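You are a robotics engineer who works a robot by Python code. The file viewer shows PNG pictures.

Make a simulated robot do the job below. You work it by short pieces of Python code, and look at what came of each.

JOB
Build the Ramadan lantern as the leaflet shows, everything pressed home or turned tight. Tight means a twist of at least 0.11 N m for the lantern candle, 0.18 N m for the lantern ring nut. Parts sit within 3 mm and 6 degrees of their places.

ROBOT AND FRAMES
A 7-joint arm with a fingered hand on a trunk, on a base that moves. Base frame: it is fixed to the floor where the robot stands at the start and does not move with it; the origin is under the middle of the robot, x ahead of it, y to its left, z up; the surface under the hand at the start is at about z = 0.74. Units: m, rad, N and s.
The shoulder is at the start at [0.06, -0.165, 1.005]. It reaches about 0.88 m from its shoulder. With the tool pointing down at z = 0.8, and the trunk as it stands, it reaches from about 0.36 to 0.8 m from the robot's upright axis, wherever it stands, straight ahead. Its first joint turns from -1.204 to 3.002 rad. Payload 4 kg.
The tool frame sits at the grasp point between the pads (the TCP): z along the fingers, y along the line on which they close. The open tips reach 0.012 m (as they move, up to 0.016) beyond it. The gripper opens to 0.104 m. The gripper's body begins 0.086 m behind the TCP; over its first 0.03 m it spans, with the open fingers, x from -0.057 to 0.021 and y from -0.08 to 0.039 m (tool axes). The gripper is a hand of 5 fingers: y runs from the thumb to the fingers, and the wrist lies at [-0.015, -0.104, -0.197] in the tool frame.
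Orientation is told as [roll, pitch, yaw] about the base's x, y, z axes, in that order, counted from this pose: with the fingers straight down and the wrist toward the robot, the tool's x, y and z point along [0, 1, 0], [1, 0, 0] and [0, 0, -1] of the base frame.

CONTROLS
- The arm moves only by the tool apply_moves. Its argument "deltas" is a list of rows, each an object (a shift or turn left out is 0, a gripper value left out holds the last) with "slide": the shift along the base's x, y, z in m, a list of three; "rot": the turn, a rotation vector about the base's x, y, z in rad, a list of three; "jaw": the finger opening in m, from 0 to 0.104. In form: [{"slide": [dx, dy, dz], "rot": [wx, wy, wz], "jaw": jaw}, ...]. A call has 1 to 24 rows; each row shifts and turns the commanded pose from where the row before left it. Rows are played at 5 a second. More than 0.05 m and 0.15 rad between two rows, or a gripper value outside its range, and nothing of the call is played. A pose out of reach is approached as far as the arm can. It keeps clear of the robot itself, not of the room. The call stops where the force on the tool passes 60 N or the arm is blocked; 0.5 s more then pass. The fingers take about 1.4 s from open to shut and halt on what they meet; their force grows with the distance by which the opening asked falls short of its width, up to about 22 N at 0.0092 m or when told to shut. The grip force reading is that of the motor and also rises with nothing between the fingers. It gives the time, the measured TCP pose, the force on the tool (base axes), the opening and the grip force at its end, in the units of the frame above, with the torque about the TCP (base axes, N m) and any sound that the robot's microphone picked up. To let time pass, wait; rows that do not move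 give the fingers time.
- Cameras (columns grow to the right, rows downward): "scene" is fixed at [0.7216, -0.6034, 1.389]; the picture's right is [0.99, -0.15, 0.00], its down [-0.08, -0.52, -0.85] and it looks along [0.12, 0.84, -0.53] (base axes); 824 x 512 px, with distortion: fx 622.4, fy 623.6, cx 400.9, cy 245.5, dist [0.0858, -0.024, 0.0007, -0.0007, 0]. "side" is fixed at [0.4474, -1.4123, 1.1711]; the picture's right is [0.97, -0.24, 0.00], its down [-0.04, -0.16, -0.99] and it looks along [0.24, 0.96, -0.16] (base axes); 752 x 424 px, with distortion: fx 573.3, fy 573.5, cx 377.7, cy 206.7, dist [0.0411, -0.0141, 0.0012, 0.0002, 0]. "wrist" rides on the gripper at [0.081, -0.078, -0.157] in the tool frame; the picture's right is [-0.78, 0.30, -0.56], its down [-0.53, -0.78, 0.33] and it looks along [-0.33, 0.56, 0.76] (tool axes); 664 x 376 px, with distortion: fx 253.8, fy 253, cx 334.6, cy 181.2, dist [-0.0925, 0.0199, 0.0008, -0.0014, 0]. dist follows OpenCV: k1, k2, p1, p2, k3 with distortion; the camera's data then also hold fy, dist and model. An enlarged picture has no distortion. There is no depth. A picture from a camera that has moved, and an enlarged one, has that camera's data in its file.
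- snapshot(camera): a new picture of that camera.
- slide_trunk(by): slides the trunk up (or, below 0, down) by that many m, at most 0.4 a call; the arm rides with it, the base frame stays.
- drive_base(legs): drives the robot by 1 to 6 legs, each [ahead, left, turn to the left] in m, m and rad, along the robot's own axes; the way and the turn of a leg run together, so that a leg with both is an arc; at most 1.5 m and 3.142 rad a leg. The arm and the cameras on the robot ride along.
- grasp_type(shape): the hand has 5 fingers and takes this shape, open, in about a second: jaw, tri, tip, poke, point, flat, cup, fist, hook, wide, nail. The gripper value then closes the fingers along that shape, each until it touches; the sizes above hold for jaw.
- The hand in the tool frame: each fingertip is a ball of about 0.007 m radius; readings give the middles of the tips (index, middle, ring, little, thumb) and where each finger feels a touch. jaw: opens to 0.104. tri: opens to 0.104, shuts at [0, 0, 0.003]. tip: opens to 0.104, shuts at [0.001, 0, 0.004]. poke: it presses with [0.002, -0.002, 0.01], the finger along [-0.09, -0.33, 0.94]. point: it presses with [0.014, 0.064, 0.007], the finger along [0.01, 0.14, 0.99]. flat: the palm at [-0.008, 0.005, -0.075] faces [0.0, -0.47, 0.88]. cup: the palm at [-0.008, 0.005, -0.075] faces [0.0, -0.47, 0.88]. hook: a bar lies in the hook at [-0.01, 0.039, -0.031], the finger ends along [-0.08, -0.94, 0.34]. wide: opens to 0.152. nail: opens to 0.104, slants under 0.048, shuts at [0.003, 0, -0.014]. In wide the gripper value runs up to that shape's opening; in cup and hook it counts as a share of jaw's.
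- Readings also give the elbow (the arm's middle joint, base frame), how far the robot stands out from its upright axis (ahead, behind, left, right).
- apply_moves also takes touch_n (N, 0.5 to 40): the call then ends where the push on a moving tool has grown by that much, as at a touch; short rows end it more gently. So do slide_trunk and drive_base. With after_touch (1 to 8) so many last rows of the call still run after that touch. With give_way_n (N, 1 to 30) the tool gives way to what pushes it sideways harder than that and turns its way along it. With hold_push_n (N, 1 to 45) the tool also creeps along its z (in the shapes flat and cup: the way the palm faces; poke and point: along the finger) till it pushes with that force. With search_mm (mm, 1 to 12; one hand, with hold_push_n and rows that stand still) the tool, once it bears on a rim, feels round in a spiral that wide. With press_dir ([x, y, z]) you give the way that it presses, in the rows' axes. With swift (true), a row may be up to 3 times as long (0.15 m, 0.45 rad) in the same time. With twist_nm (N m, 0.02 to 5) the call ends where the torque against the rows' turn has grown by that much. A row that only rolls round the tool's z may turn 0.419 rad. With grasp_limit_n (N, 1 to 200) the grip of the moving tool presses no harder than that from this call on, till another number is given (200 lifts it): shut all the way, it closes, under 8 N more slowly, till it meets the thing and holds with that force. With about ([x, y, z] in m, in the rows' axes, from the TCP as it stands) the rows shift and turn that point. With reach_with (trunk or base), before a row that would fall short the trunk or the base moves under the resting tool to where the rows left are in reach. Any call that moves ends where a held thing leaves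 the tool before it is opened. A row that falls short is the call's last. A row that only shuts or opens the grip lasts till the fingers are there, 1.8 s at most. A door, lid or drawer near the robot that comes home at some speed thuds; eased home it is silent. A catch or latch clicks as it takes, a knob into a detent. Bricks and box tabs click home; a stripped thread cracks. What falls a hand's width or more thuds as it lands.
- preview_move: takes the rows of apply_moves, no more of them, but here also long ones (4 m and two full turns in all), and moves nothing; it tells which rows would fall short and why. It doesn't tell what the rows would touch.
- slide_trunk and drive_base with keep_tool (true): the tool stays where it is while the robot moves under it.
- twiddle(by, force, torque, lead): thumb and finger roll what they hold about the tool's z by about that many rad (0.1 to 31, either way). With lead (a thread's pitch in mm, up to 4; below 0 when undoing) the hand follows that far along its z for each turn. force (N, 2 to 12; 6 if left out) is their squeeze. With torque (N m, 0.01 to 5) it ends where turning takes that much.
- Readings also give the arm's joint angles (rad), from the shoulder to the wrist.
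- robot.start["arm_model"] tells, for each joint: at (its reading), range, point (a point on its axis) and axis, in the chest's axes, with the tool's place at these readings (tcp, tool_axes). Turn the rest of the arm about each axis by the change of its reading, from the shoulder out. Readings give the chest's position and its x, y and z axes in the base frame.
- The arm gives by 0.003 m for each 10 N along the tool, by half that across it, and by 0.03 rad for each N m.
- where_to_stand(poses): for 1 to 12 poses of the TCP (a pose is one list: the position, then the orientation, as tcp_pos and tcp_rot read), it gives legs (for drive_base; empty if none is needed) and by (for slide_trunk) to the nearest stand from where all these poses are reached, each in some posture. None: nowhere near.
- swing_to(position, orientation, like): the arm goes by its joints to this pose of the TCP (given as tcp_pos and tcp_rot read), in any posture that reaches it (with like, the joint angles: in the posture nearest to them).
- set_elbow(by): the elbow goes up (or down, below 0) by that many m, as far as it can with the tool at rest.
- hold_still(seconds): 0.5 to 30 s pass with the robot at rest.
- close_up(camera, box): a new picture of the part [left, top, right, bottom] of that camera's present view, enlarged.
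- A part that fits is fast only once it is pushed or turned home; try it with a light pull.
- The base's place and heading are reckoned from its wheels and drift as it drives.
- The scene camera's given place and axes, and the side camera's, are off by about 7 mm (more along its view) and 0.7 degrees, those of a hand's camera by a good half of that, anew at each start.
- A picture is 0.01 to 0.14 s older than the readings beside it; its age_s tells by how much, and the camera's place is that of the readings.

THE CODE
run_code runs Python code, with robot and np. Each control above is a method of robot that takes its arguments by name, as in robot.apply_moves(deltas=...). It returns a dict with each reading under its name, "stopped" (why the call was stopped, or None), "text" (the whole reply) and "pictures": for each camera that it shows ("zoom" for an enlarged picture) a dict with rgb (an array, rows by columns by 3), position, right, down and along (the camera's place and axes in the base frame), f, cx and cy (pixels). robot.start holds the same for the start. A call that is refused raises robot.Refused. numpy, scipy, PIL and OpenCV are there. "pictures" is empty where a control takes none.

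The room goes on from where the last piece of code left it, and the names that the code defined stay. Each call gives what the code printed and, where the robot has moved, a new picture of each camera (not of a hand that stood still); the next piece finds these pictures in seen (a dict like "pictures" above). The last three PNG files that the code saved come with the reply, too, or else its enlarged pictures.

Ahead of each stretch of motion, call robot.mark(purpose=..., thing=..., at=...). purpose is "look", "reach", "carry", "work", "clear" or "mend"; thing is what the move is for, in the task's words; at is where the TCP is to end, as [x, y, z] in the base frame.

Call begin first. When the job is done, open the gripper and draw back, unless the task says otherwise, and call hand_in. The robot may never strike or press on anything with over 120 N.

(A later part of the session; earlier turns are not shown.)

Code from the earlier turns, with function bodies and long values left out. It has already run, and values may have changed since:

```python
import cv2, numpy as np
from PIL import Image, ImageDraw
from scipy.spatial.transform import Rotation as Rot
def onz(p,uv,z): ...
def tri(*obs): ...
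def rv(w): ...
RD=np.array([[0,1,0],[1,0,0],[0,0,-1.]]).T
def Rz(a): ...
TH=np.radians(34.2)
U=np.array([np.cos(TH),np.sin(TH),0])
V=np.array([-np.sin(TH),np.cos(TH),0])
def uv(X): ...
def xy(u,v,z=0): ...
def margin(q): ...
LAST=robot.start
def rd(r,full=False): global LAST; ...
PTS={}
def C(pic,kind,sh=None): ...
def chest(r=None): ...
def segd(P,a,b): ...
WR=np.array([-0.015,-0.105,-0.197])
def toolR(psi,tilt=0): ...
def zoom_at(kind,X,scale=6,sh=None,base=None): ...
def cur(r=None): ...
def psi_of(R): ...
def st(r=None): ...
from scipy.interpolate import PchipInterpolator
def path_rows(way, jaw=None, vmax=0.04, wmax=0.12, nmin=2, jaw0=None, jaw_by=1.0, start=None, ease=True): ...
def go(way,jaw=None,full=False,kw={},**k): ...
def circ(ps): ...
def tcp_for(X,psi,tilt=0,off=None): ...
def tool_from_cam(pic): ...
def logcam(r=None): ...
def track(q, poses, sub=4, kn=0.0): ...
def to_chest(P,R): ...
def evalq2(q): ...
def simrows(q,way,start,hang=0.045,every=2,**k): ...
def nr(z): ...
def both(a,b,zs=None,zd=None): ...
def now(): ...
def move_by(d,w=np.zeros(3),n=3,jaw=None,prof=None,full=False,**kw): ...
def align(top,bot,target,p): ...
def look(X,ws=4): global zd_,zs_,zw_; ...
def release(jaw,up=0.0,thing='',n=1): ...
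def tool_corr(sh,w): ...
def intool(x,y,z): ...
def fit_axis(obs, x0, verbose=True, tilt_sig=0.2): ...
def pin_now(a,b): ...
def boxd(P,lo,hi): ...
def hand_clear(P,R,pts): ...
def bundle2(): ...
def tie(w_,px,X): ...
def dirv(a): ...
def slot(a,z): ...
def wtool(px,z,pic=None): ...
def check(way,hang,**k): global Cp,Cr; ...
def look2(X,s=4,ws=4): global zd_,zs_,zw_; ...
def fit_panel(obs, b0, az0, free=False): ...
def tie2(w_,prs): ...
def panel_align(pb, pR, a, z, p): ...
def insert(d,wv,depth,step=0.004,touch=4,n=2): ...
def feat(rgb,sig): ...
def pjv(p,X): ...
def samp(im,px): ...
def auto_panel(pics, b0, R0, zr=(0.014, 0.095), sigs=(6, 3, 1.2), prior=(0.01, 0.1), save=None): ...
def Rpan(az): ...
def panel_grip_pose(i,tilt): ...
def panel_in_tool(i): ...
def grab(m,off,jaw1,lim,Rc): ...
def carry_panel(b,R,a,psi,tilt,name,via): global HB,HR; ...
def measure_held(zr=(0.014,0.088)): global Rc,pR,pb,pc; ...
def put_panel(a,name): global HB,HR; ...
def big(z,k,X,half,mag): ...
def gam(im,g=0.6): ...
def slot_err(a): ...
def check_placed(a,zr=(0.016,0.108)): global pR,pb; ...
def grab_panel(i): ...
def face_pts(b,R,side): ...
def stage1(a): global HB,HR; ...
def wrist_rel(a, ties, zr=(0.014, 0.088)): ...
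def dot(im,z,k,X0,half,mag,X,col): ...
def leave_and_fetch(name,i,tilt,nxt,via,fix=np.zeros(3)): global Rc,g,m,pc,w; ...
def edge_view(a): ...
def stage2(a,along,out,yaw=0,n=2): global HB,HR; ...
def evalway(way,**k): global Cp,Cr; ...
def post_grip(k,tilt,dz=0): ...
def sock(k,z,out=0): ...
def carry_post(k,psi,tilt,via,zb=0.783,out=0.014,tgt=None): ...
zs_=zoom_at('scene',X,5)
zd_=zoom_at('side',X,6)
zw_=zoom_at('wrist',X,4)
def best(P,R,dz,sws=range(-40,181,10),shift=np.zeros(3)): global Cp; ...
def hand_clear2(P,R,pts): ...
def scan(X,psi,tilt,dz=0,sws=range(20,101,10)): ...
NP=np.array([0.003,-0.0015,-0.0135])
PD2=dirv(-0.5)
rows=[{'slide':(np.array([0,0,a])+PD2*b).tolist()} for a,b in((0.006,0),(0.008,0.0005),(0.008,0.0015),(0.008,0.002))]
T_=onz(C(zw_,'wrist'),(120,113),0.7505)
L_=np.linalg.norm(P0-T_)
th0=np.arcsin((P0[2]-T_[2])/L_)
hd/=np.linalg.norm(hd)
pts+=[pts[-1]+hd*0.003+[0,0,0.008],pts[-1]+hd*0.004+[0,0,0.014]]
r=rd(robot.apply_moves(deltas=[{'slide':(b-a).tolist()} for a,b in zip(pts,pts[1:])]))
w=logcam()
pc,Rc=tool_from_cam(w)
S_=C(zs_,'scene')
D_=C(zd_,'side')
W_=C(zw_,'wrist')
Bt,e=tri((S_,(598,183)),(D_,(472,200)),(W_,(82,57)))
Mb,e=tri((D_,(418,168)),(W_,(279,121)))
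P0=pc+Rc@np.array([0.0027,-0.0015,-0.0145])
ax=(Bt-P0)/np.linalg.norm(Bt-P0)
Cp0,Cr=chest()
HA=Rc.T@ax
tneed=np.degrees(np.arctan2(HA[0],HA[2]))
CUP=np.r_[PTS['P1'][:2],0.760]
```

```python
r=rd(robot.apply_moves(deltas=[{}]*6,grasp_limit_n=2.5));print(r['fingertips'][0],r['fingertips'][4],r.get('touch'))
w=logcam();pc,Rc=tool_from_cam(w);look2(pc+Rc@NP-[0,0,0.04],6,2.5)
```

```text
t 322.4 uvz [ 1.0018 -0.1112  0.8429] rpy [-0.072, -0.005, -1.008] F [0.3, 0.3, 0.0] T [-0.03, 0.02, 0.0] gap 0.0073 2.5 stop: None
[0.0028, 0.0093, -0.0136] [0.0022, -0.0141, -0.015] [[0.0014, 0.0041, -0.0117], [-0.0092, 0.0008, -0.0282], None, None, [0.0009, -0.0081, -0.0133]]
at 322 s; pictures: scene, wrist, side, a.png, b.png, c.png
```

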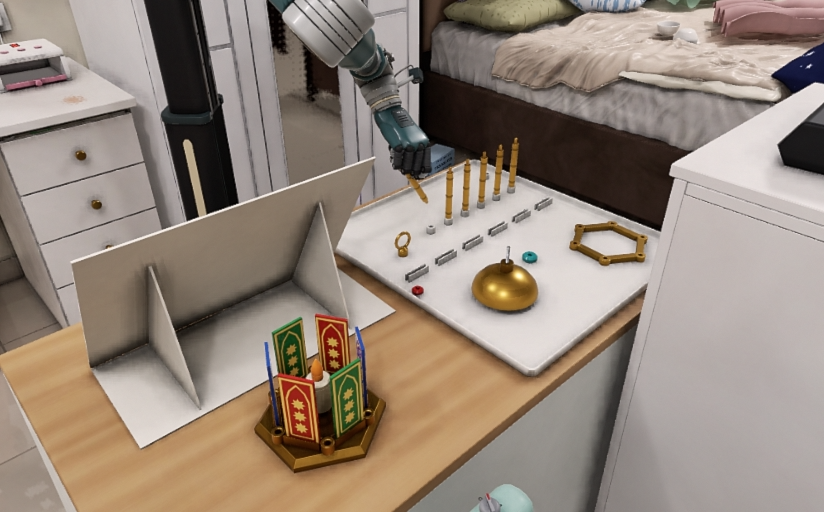

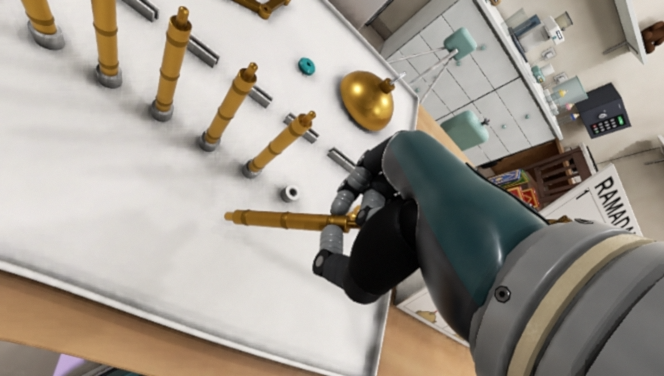

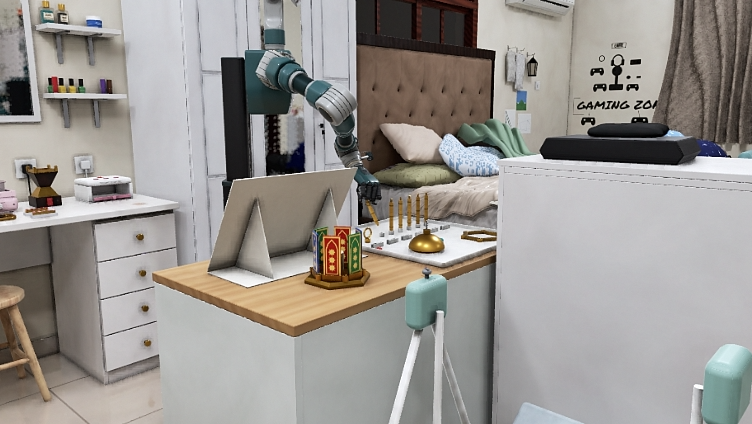

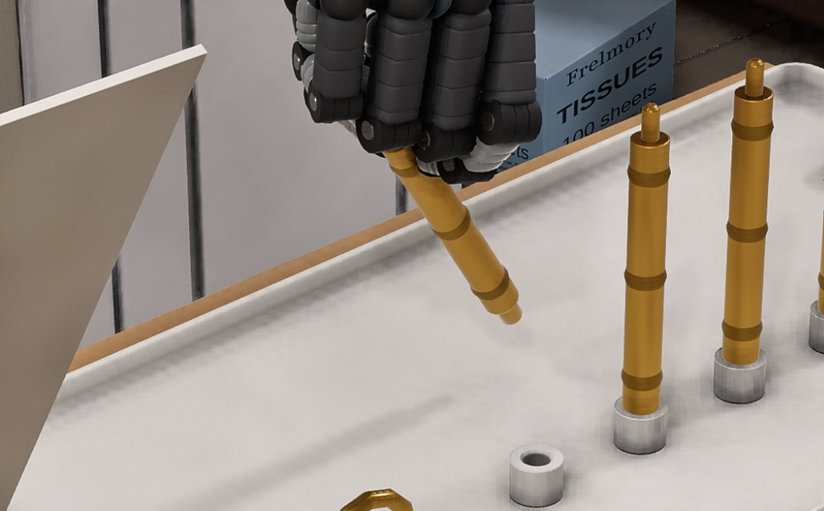

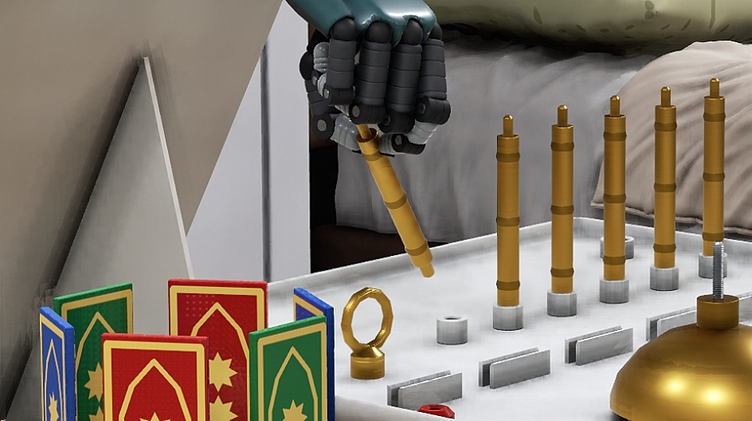

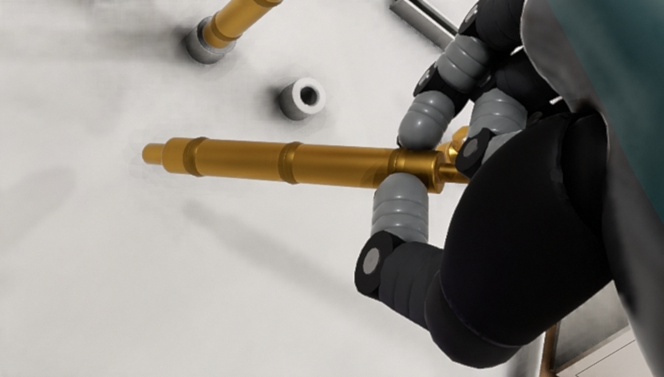

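```python
r=rd(robot.apply_moves(deltas=[{}]*3,grasp_limit_n=4));print(r['fingertips'],r.get('touch'))
w=logcam();pc,Rc=tool_from_cam(w);look2(pc+Rc@NP-[0,0,0.04],6,2.5)
```

```text
t 323.1 uvz [ 1.0018 -0.1112  0.8429] rpy [-0.072, -0.005, -1.008] F [0.3, 0.0, -0.2] T [-0.03, 0.02, 0.0] gap 0.0074 2.7 stop: None
[[0.0041, 0.0086, -0.0135], [-0.008, -0.0023, -0.0535], [-0.0251, -0.0058, -0.0607], [-0.0371, -0.0066, -0.0659], [0.0022, -0.0141, -0.015]] [[0.002, 0.004, -0.0111], [-0.0099, 0.0011, -0.0283], None, None, [0.0023, -0.0075, -0.0124]]
at 323 s; pictures: scene, wrist, side, a.png, b.png, c.png
```

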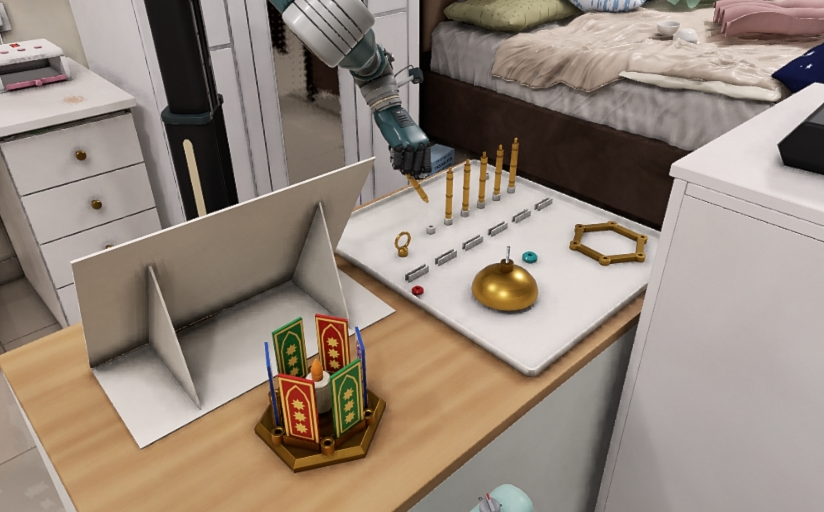

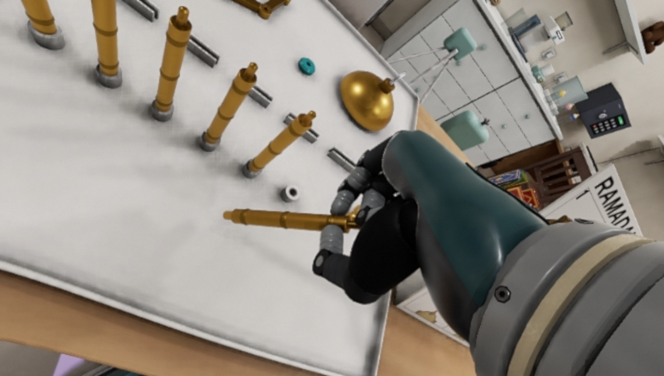

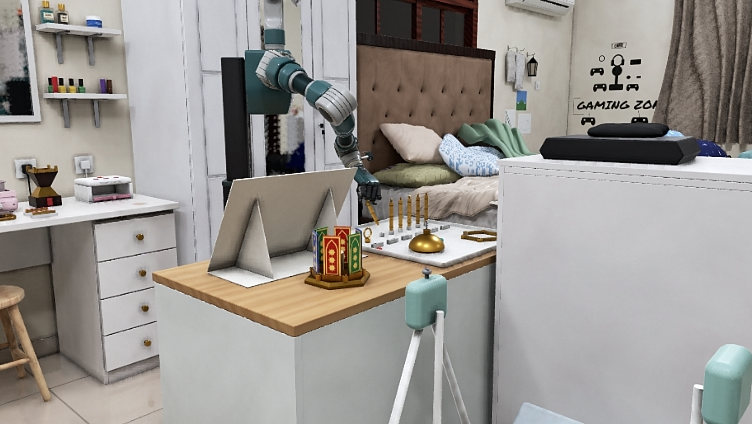

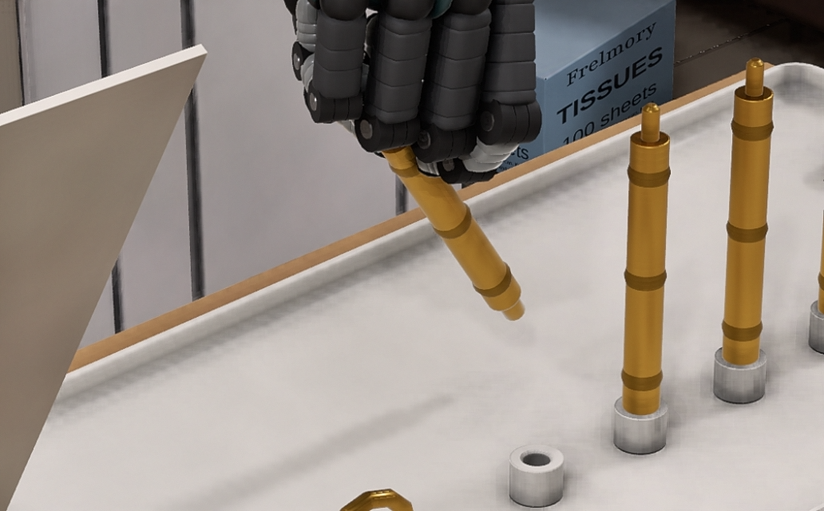

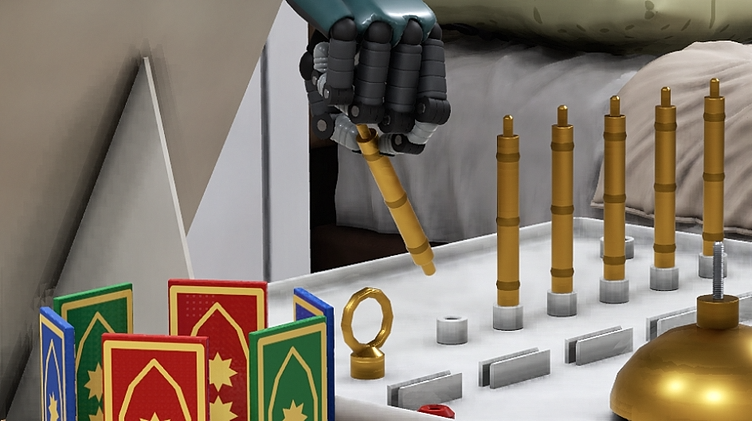

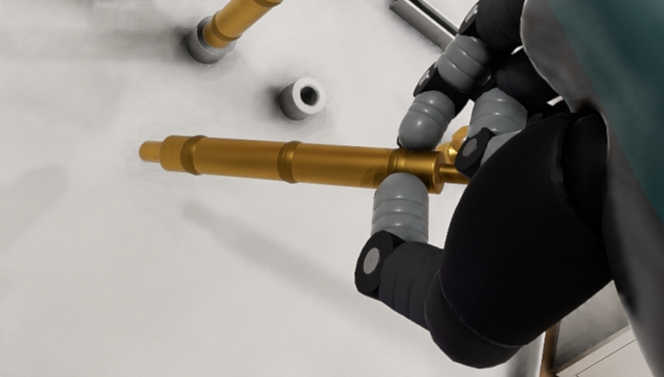

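```python
S_=C(zs_,'scene');D_=C(zd_,'side');W_=C(zw_,'wrist')
Bt,e=tri((S_,(516,315)),(D_,(431,273)),(W_,(142,151)));print(uv(Bt),e)
Mb,e=tri((S_,(452,220)),(D_,(396,200)),(W_,(290,162)));print(uv(Mb),e)
P0=pc+Rc@np.array([0.0028,-0.002,-0.014]);ax=(Bt-P0)/np.linalg.norm(Bt-P0);print(uv(P0),np.linalg.norm(Bt-P0),np.degrees(np.arcsin(-ax[2])),Rc.T@ax,Rc.T@(Bt-Mb)/np.linalg.norm(Bt-Mb))
HA=Rc.T@ax;HT=Rc.T@(Bt-pc);tneed=np.degrees(np.arctan2(HA[0],HA[2]));print('tilt needed',tneed)
CUP=onz(S_,(537,459),0.760);print(uv(CUP),uv(onz(W_,(309,95),0.760)),uv(both((537,459),(452,320))[0]))
CAPS=[((0.003,-0.013,-0.015),(0.002,-0.037,-0.015),0.009),((0.002,-0.037,-0.015),(0,-0.05,-0.048),0.011),((0,-0.05,-0.048),(-0.005,-0.045,-0.11),0.02),((0.003,0.01,-0.0135),(0.005,0.028,-0.013),0.009),((0.005,0.028,-0.013),(0.009,0.038,-0.035),0.009),((0.009,0.038,-0.035),(0.013,0.025,-0.08),0.01),((0.008,0.015,-0.088),(0.005,-0.06,-0.13),0.018),((0,-0.06,-0.13),(-0.015,-0.104,-0.197),0.042),((0.02,-0.078,-0.16),(0.081,-0.078,-0.157),0.022)]
posts=np.array([np.r_[PTS['P%d'%k][:2],z] for k in range(2,7) for z in np.linspace(0.76,0.866,14)])
def caps_clear(P,R,pts): return [round(segd(pts,P+R@np.array(a),P+R@np.array(b))-r_-0.005,3) for a,b,r_ in CAPS]
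for psi in(-90,-80,-70,-60):
  for t in(tneed,tneed-6):
    R=toolR(psi,t);P=CUP+[0,0,0.092]-R@NP
    o=[x for x in best(P,R,0,range(60,141,20)) if x[3]>0.0 and x[4][5]<0]
    print(psi,round(t),'posts',min(caps_clear(P,R,posts)),np.argmin(caps_clear(P,R,posts)),' | '.join('sw%d %.3f mg %.2f q6 %.2f'%(x[2],x[0],x[3],x[4][5]) for x in o))
```

```text
[ 1.0629 -0.1027  0.7707] [0.0003, 0.0, 0.0004]
[ 1.0276 -0.1062  0.8208] [0.0005, 0.0006, 0.0004]
[ 1.006  -0.1095  0.8575] 0.10400372257266516 56.579501327477175 [ 0.6017 -0.0877  0.7939] [ 0.6279 -0.0799  0.7742]
tilt needed 37.161624177700624
[ 1.0095 -0.1643  0.76  ] [ 1.0093 -0.1653  0.76  ] [ 1.0115 -0.1625  0.7584]
-90 37 posts 0.022 6 sw60 0.208 mg 0.26 q6 -1.66 | sw80 0.137 mg 0.14 q6 -1.86
-90 31 posts 0.026 5 sw60 0.206 mg 0.25 q6 -1.60 | sw80 0.135 mg 0.20 q6 -1.80 | sw100 0.092 mg 0.06 q6 -1.95 | sw140 0.135 mg 0.01 q6 -1.99
-80 37 posts 0.017 5 sw60 0.204 mg 0.23 q6 -1.65 | sw80 0.133 mg 0.17 q6 -1.83 | sw100 0.091 mg 0.05 q6 -1.96 | sw120 0.101 mg 0.01 q6 -2.00 | sw140 0.138 mg 0.06 q6 -1.95
-80 31 posts 0.02 5 sw60 0.201 mg 0.23 q6 -1.59 | sw80 0.131 mg 0.24 q6 -1.77 | sw100 0.091 mg 0.12 q6 -1.89 | sw120 0.102 mg 0.08 q6 -1.93 | sw140 0.140 mg 0.12 q6 -1.88
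-70 37 posts 0.01 5 sw60 0.197 mg 0.21 q6 -1.64 | sw80 0.128 mg 0.21 q6 -1.79 | sw100 0.090 mg 0.12 q6 -1.88 | sw120 0.104 mg 0.11 q6 -1.90 | sw140 0.144 mg 0.18 q6 -1.82
-70 31 posts 0.014 5 sw60 0.194 mg 0.21 q6 -1.57 | sw80 0.128 mg 0.29 q6 -1.72 | sw100 0.092 mg 0.20 q6 -1.80 | sw120 0.106 mg 0.19 q6 -1.82 | sw140 0.147 mg 0.25 q6 -1.75
-60 37 posts 0.004 5 sw60 0.189 mg 0.20 q6 -1.61 | sw80 0.124 mg 0.27 q6 -1.73 | sw100 0.091 mg 0.22 q6 -1.79 | sw120 0.109 mg 0.24 q6 -1.77 | sw140 0.152 mg 0.33 q6 -1.68
-60 31 posts 0.008 5 sw60 0.186 mg 0.20 q6 -1.54 | sw80 0.127 mg 0.36 q6 -1.65 | sw100 0.095 mg 0.31 q6 -1.70 | sw120 0.113 mg 0.32 q6 -1.68 | sw140 0.157 mg 0.40 q6 -1.61
at 323 s; pictures: none, as the robot has not moved
```

```python
def rows_between(keys,n,start=None,prof=None):
    # keys: list of (point, rotation) for a point `off` riding with the tool; smooth rows through them
    p0,R0=start or cur();K=np.array([np.r_[p0,0,0,0]]+[np.r_[p,Rot.from_matrix(R@R0.T).as_rotvec()] for p,R in keys])
    D=np.diff(K,axis=0);s=np.r_[0,np.cumsum(np.maximum(np.linalg.norm(D[:,:3],axis=1),np.linalg.norm(D[:,3:],axis=1)*0.2)+1e-6)];f=PchipInterpolator(s,K)
    w=np.ones(n);w[0]=0.5;w[-1]=0.4;rows=[];poses=[];pp,RR=p0,R0
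    for a in np.cumsum(w)/w.sum():
        k=f(a*s[-1]);p=k[:3];R=rv(k[3:])@R0;rows.append({'slide':(p-pp).tolist(),'rot':Rot.from_matrix(R@RR.T).as_rotvec().tolist()});poses.append((p,R));pp,RR=p,R
    return rows,poses
def to_down(a):
    w=np.cross(a,[0,0,-1.]);return w*np.arcsin(np.linalg.norm(w))/np.linalg.norm(w)
CUP=xy(1.0094,-0.1648,0.760)
ax=Rc@np.array([0.612,-0.085,0.786]);wv=to_down(ax);Rt=rv(wv)@Rc;Rt=Rz(np.radians(-85-psi_of(Rt)))@Rt;print(psi_of(Rt))
pt=CUP+[0,0,0.005]-Rt@HT;Rm=rv(Rot.from_matrix(Rt@Rc.T).as_rotvec()*0.75)@Rc
keys=[(pc+[0,0,0.028]-V*0.012,Rm),(pt+[0,0,0.014]+V*0.006,Rt),(pt,Rt)]
rows,poses=rows_between(keys,12,start=(pc,Rc))
Q=track(np.array(LAST['joint angles']),[to_chest(*p) for p in poses])
for (p,R),q in zip(poses,Q): print(uv(p+R@HT).round(3),min(caps_clear(p,R,posts)),'%.2f'%margin(q),q.round(2))
print(robot.preview_move(deltas=rows)['text'])
```

```text
-85.0
[ 1.06  -0.103  0.772] 0.035 0.34 [ 1.08  0.86 -1.97  2.11  0.44 -1.67  2.35]
[ 1.054 -0.104  0.773] 0.035 0.28 [ 1.1   0.83 -1.97  2.09  0.49 -1.73  2.3 ]
[ 1.049 -0.105  0.775] 0.034 0.22 [ 1.12  0.79 -1.97  2.07  0.54 -1.78  2.26]
[ 1.043 -0.107  0.777] 0.034 0.18 [ 1.13  0.76 -1.97  2.05  0.58 -1.83  2.22]
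[ 1.038 -0.11   0.778] 0.034 0.14 [ 1.15  0.73 -1.97  2.02  0.62 -1.87  2.18]
[ 1.032 -0.113  0.779] 0.033 0.10 [ 1.16  0.7  -1.97  1.99  0.65 -1.9   2.14]
[ 1.027 -0.116  0.779] 0.032 0.07 [ 1.16  0.68 -1.98  1.96  0.68 -1.93  2.1 ]
[ 1.021 -0.124  0.779] 0.03 0.05 [ 1.17  0.65 -1.99  1.92  0.7  -1.95  2.06]
[ 1.014 -0.141  0.779] 0.03 0.05 [ 1.19  0.64 -2.    1.87  0.71 -1.95  1.99]
[ 1.01  -0.157  0.779] 0.036 0.06 [ 1.2   0.64 -2.01  1.82  0.72 -1.94  1.93]
[ 1.009 -0.163  0.772] 0.034 0.09 [ 1.2   0.64 -2.02  1.79  0.71 -1.92  1.92]
[ 1.009 -0.165  0.765] 0.03 0.10 [ 1.19  0.63 -2.02  1.77  0.7  -1.9   1.92]
every row is in reach
fingertips at the last pose, as now bent (base frame): [[0.934, 0.425, 0.868], [0.936, 0.446, 0.905], [0.927, 0.444, 0.922], [0.92, 0.441, 0.933], [0.919, 0.442, 0.868]]
at 323 s; pictures: scene, wrist, side
```

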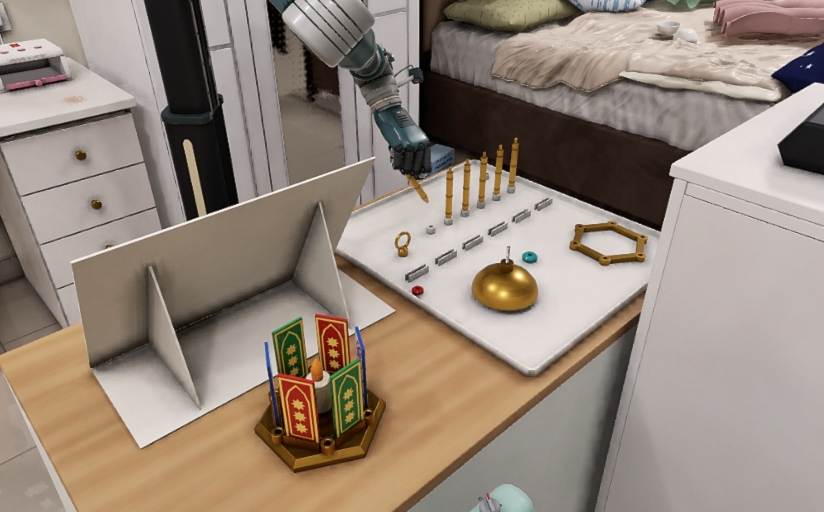

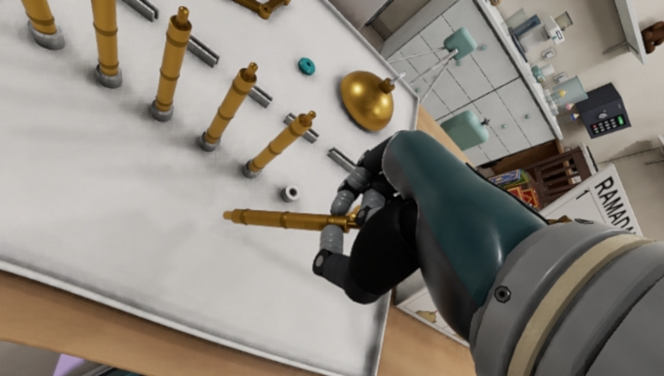

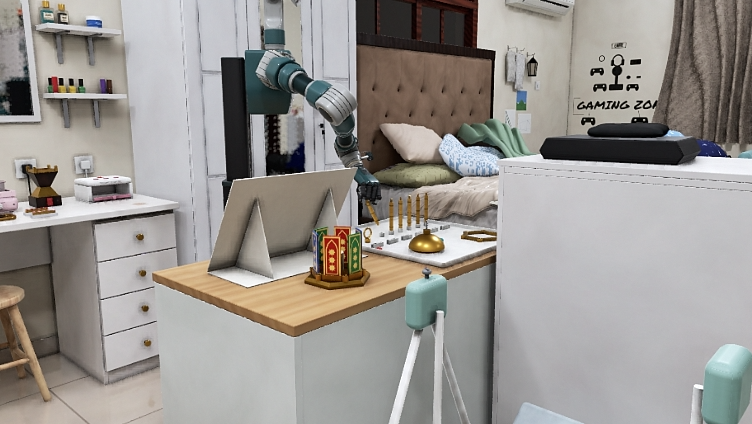

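```python
Rt=Rz(np.radians(-78-psi_of(Rt)))@Rt
pt=CUP+[0,0,0.006]-Rt@HT;Rm=rv(Rot.from_matrix(Rt@Rc.T).as_rotvec()*0.7)@Rc
keys=[(pc+[0,0,0.028]-V*0.015,Rm),(pt+[0,0,0.013]+V*0.006,Rt),(pt,Rt)]
rows,poses=rows_between(keys,12,start=(pc,Rc))
Q=track(np.array(LAST['joint angles']),[to_chest(*p) for p in poses]);print(min(margin(q) for q in Q),min(min(caps_clear(p,R,posts)) for p,R in poses))
robot.mark(purpose='mend',thing='post',at=(pt-[0,0,0.018]).tolist())
r=rd(robot.apply_moves(deltas=rows));print(r['fingertips'][0],r['fingertips'][4],r.get('touch'));st()
w=logcam();pc,Rc=tool_from_cam(w);print(uv(pc+Rc@HT));look2(CUP+[0,0,0.04],6,4)
```

```text
0.08831236299840972 0.027
t 326.0 uvz [ 1.0006 -0.1673  0.8609] rpy [-0.66, -0.09, -0.761] F [-0.3, 0.5, 0.6] T [0.0, -0.01, -0.01] gap 0.0075 2.6 stop: None
[0.0041, 0.0086, -0.0135] [0.0022, -0.0141, -0.015] [[0.0017, 0.0041, -0.0108], None, None, None, [0.0023, -0.0084, -0.0139]]
   psi -77.8 sw 75 q [ 1.203  0.649 -2.079  1.85   0.609 -1.885  1.899] elbow [ 0.865  -0.1796  1.2005] chest z 1.308 leaflet el 0.155
[ 1.0095 -0.1634  0.765 ]
at 326 s; pictures: scene, wrist, side, a.png, b.png, c.png
```

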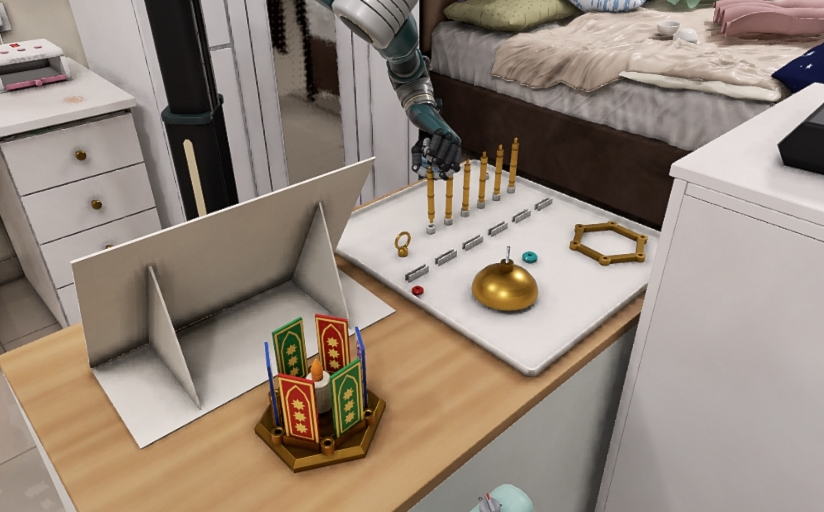

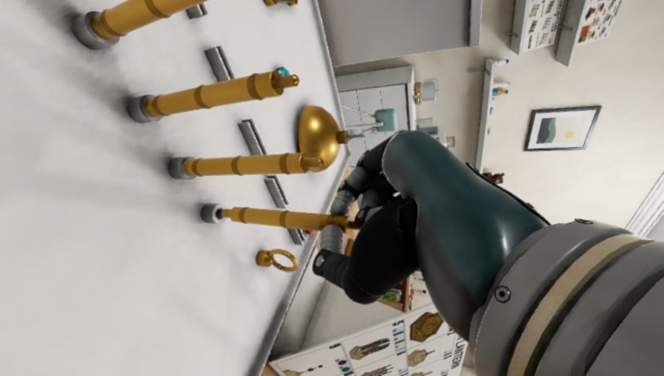

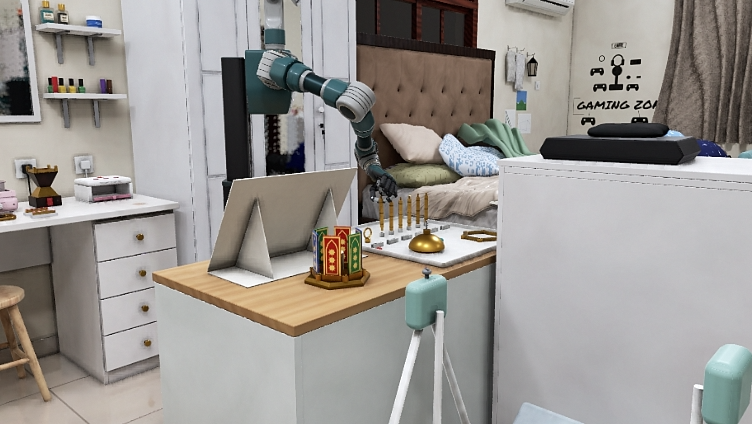

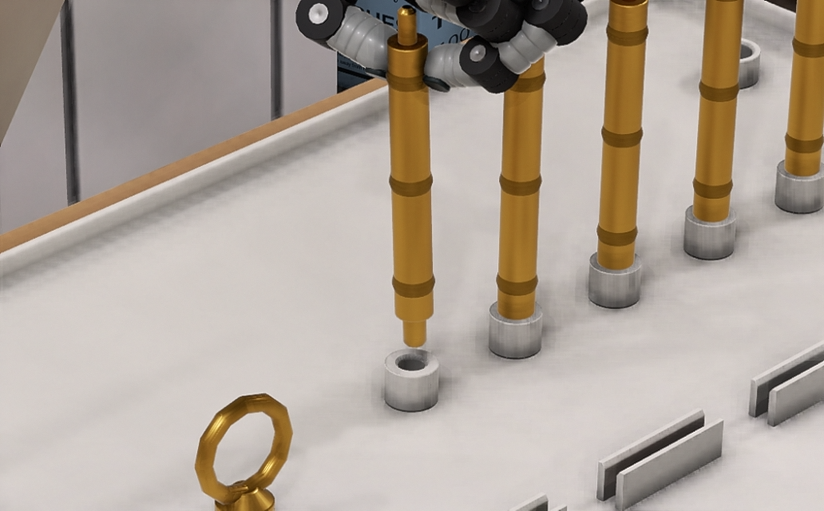

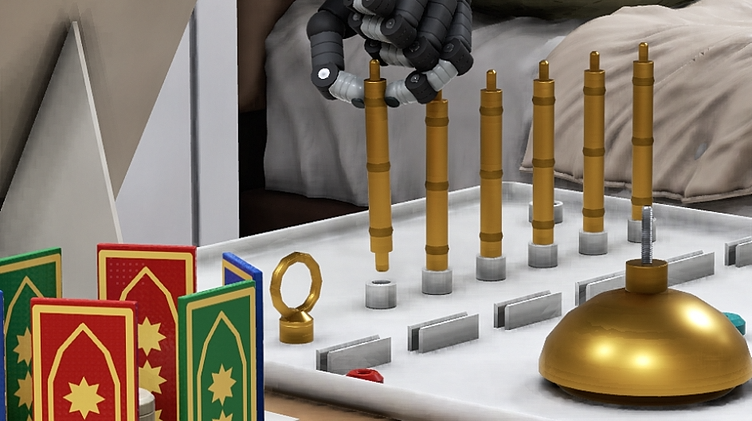

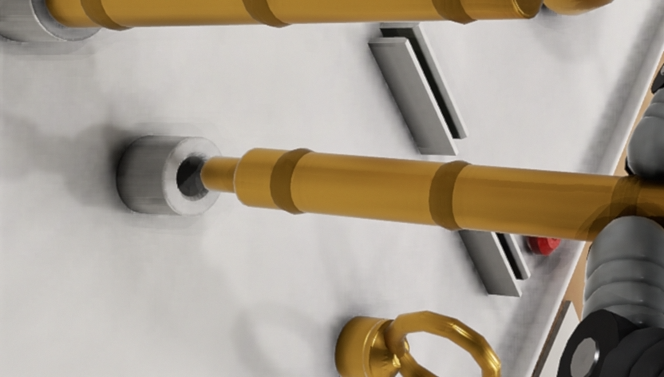

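```python
S_=C(zs_,'scene');D_=C(zd_,'side');W_=C(zw_,'wrist')
T1,e1=tri((S_,(414,342)),(D_,(382,269)),(W_,(209,174)));C1,e2=tri((S_,(411,362)),(D_,(381,283)),(W_,(194,176)));Tp,e3=both((407,11),(375,62))
print(uv(T1),e1,uv(C1),e2,uv(Tp),e3)
d=C1-T1;d[2]=0;print(uv(d))
r=insert(d,np.zeros(3),T1[2]-0.748+0.003,step=0.003,touch=2.5,n=2);print(r.get('touch'))
w=logcam();pc,Rc=tool_from_cam(w);look2(CUP+[0,0,0.05],6,3)
```

```text
[ 1.0126 -0.1626  0.7668] [0.0006, 0.0005, 0.0004] [ 1.0103 -0.1637  0.7599] [0.0006, 0.0003, 0.0005] [ 1.0065 -0.1628  0.8888] [0.0002, 0.0002]
[-0.0023 -0.0011  0.    ]
t 328.5 uvz [ 0.9985 -0.17    0.8404] rpy [-0.658, -0.09, -0.761] F [0.4, -0.5, 0.8] T [0.01, 0.0, 0.02] gap 0.008 3.6 stop: stopped in row 10: the force on the tool changed by as much as was asked; the commanded pose now lies on the row's line, as far along as the tool got
[]
[[0.0023, 0.004, -0.0123], [-0.0102, 0.0021, -0.0282], None, None, [-0.0002, -0.0078, -0.0129]]
at 328 s; pictures: scene, wrist, side, a.png, b.png, c.png
```

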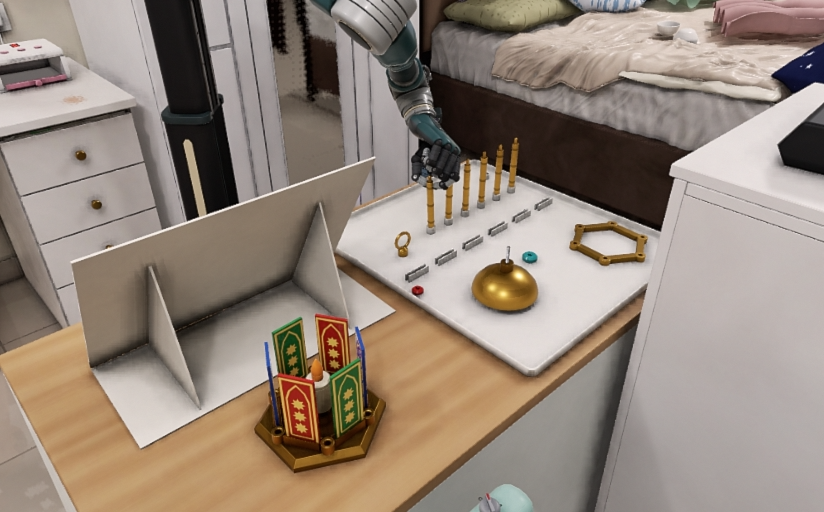

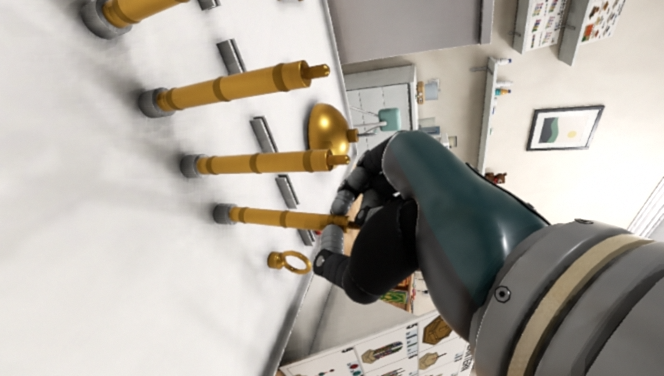

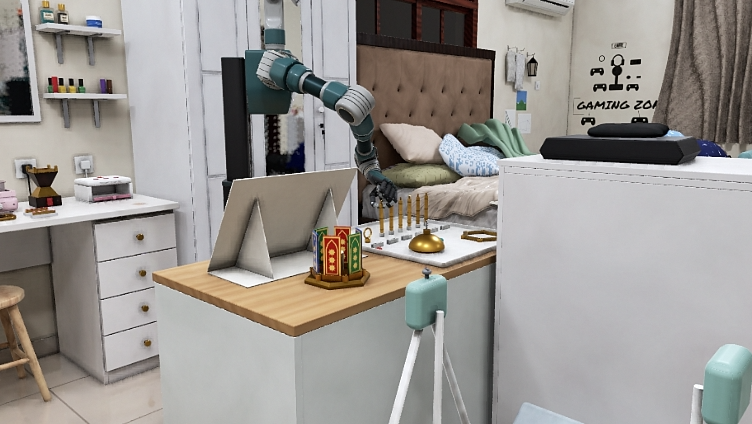

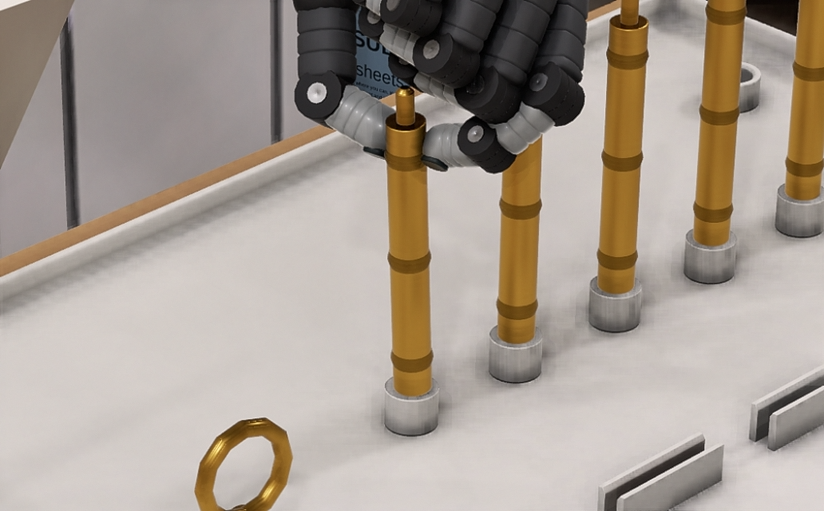

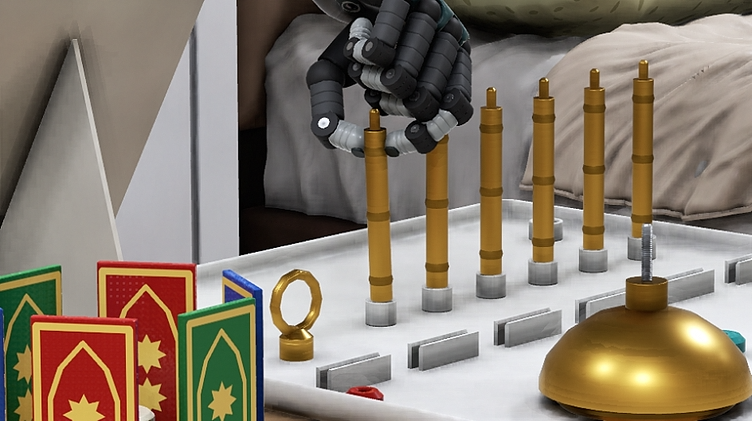

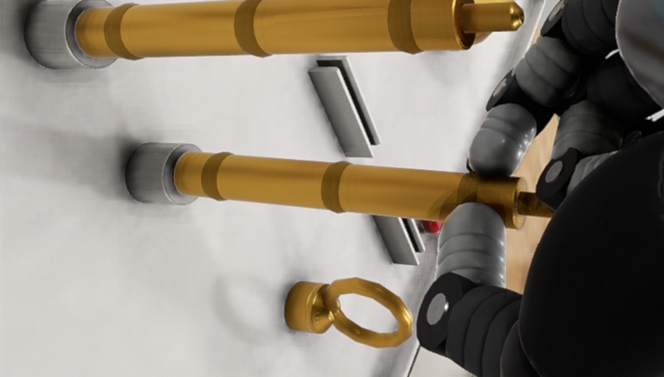

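```python
ROLL=-3.0
def toolR(psi,tilt=0): return Rz(np.radians(psi)+TH)@RD@rv(np.array([0,np.radians(-tilt),0]))@rv(np.array([np.radians(ROLL),0,0]))
p,R=cur()
robot.mark(purpose='clear',thing='post',at=(p+[0.004,0,0.055]).tolist())
rd(robot.apply_moves(deltas=[{'slide':(U*0.003).tolist(),'jaw':0.016},{'jaw':0.026}]))
p,R=cur();top=xy(1.007,-0.166,0.897)
way=[(p+[0,0,0.028],-79,32),(top,-88,4)]
rows,poses=path_rows(way,vmax=0.025,wmax=0.12);print([min(caps_clear(a,b,posts)) for a,b in poses])
r=go(way,vmax=0.025,wmax=0.12)
r=rd(robot.grasp_type(shape='tip'))
DG=0.007
def post_grip(k,tilt,dz=0,psi=-88): return tcp_for(np.r_[PTS['P%d'%k][:2],0.8605-DG+dz],psi,tilt)
g=post_grip(1,4,0.002)
robot.mark(purpose='reach',thing='post',at=g.tolist())
r=go([(g,-88,4)],jaw=0.028,jaw_by=0.5,vmax=0.012,wmax=0.1);w=logcam();pc,Rc=tool_from_cam(w);print(r['fingertips'][0],r['fingertips'][4],r.get('touch'))
X=np.r_[PTS['P1'][:2],0.8605-DG];print(Rc.T@(X-pc));look(X,6)
```

```text
t 330.1 uvz [ 1.0014 -0.1691  0.8404] rpy [-0.658, -0.09, -0.761] F [-0.2, -0.3, 0.9] T [0.0, 0.03, 0.0] gap 0.0264 0.1 stop: None
[np.float64(0.022), np.float64(0.036), np.float64(0.042), np.float64(0.047), np.float64(0.05), np.float64(0.052), np.float64(0.052)]
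t 331.8 uvz [ 1.0059 -0.1672  0.8991] rpy [-0.072, -0.044, -0.936] F [0.7, 0.3, 0.2] T [0.01, 0.01, 0.01] gap 0.0264 0.1 stop: None
   psi -87.8 sw 78 q [ 1.216  1.014 -1.953  2.171  0.431 -1.592  2.182] elbow [ 0.7476 -0.1917  1.2312] chest z 1.3082 leaflet el 0.168
   miss mm [-1.1 -1.2  2.1]
t 332.7 uvz [ 1.0059 -0.1673  0.8992] rpy [-0.074, -0.045, -0.937] F [-0.1, 0.4, -1.1] T [0.02, 0.0, 0.01] gap 0.0955 0.0 stop: None
t 334.4 uvz [ 1.0079 -0.1638  0.8569] rpy [-0.066, -0.05, -0.937] F [-0.4, 0.3, 0.2] T [-0.01, 0.02, -0.01] gap 0.0313 1.5 stop: None
   psi -87.9 sw 76 q [ 1.138  0.951 -1.984  2.07   0.36  -1.539  2.244] elbow [ 0.7642 -0.1821  1.2143] chest z 1.3086 leaflet fore 0.153
   miss mm [-0.2  1.9 -1.6]
[0.0001, 0.0221, 0.0043] [0.0006, -0.024, 0.0031] None
[0.0005 0.0008 0.0027]
at 334 s; pictures: scene, wrist, side, a.png, b.png, c.png
```

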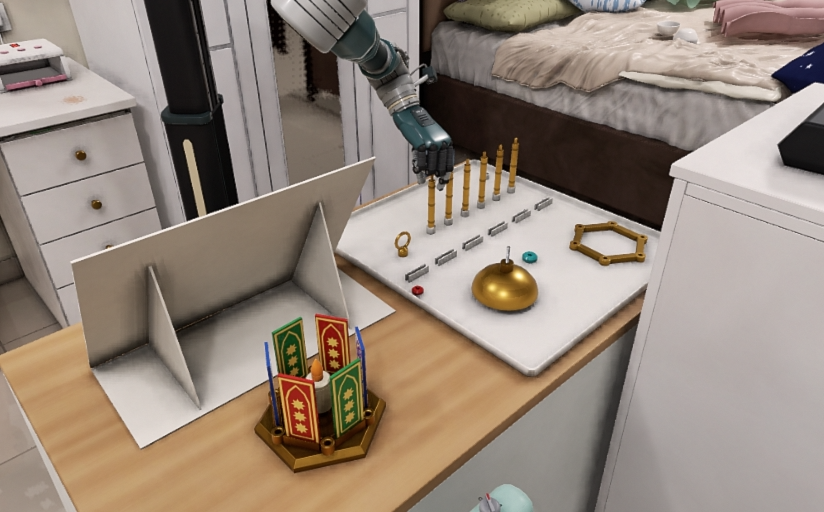

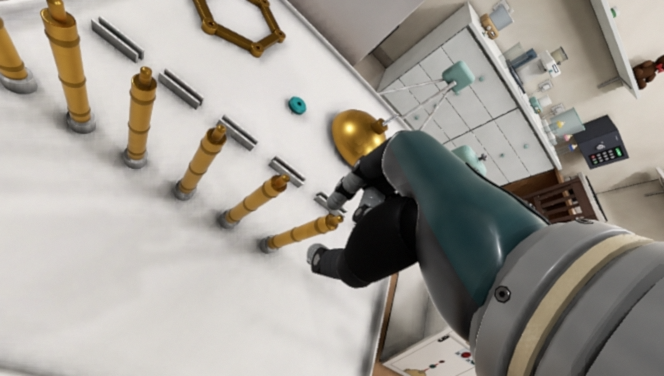

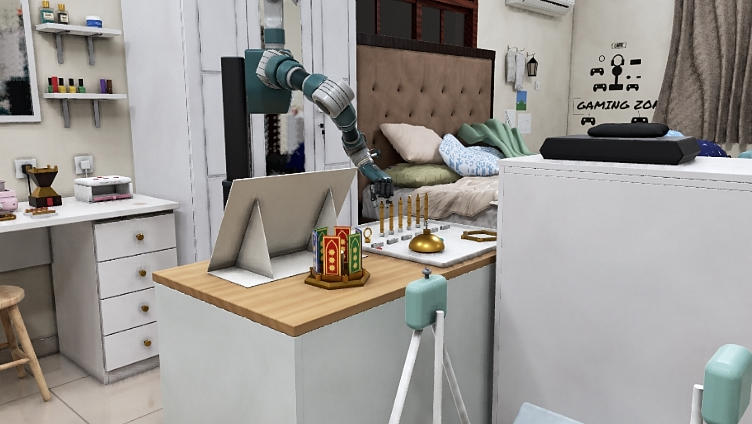

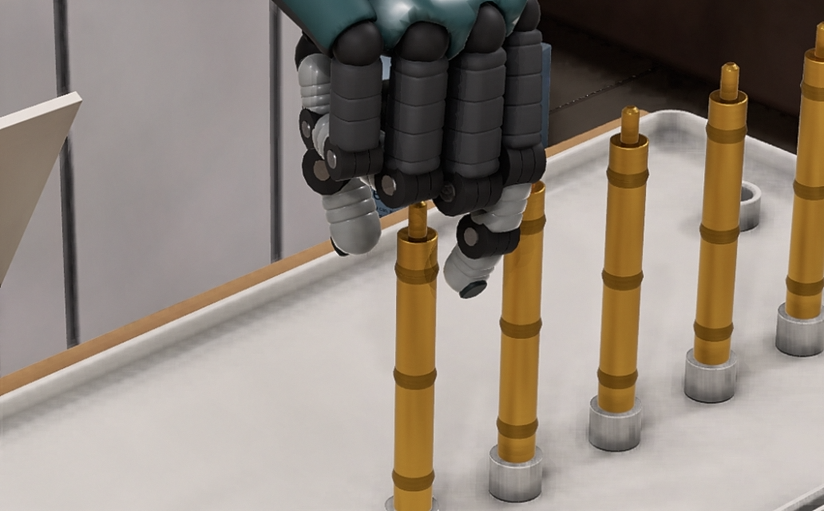

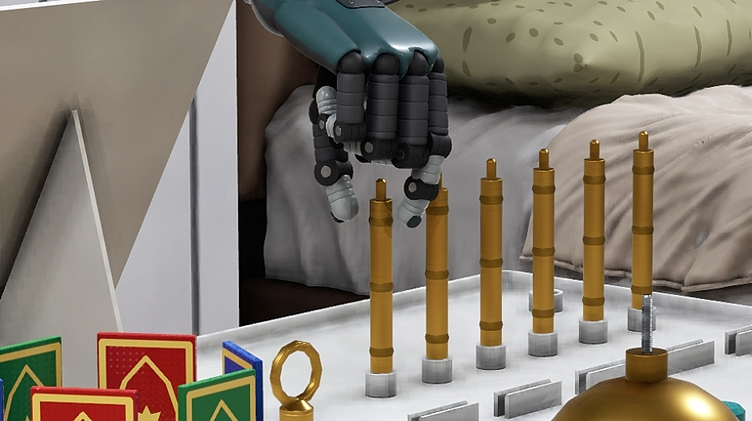

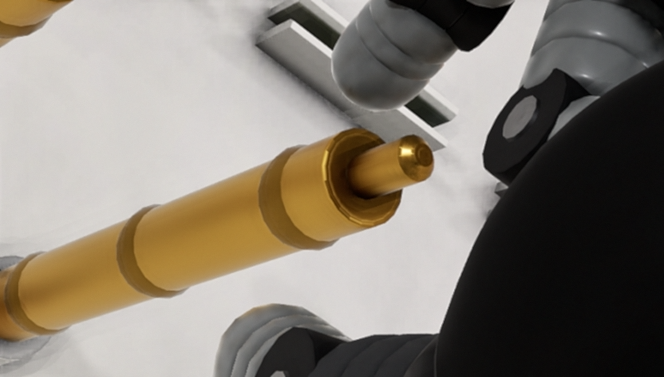

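```python
def post_m(tip,sh):
    a=wtool(tip,0.8725);b=wtool(sh,0.8605);print(a,b);return (a+b)/2+Rc.T@np.array([0,0,-(0.006+DG)])
m=post_m((423,156),(366,177));print(m)
PINB=np.array([0.0003,-0.0005,0.0036])
r=grab(m,PINB,0.022,7,Rc)
robot.mark(purpose='carry',thing='post',at=tcp_for(sock(4,0.865),-122,4).tolist())
r=rd(robot.apply_moves(deltas=[{'slide':[0,0,0.006]}]));print(r['fingertips'][0],r['fingertips'][4],r.get('touch'))
X=np.r_[PTS['P1'][:2],0.83];z1=zoom_at('wrist',X,4)
r=rd(robot.hold_still(seconds=3));print(r['fingertips'][0],r['fingertips'][4],r.get('touch'))
w=robot.snapshot(camera='wrist')['pictures']['wrist'];pc,Rc=tool_from_cam(w);look(X,4);Image.fromarray(np.vstack([z1['rgb'],zw_['rgb']])).save('c.png')
```

```text
[-0.0003  0.0015 -0.0163] [ 0.0001  0.0013 -0.0043]
[0.0008 0.0007 0.0027]
t 336.1 uvz [ 1.0094 -0.1644  0.8566] rpy [-0.066, -0.05, -0.937] F [0.3, -0.4, -0.7] T [-0.01, -0.01, 0.0] gap 0.0058 7.5 stop: None
[0.0027, 0.0092, 0.004] [-0.0077, -0.0025, -0.0523] [-0.0003, -0.0125, 0.0033] [[0.0013, 0.0047, 0.0035], None, None, None, [0.0005, -0.0081, 0.0031]]
t 336.7 uvz [ 1.0086 -0.1656  0.8637] rpy [-0.066, -0.05, -0.937] F [0.1, 0.1, -0.6] T [0.0, 0.01, 0.02] gap 0.0054 7.1 stop: None
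[0.0027, 0.0092, 0.004] [-0.0015, -0.0126, 0.0033] [[0.0011, 0.0052, 0.0036], None, None, None, [0.0005, -0.0084, 0.0033]]
t 339.7 uvz [ 1.0088 -0.1658  0.8636] rpy [-0.066, -0.05, -0.937] F [-0.3, 0.3, -0.2] T [0.0, -0.04, 0.0] gap 0.0068 7.4 stop: None
[0.0012, 0.0092, 0.0046] [0.0004, -0.0145, 0.0028] [[0.0015, 0.0041, 0.0043], None, None, None, [-0.0002, -0.0076, 0.0027]]
at 340 s; pictures: scene, wrist, side, a.png, b.png, c.png
```

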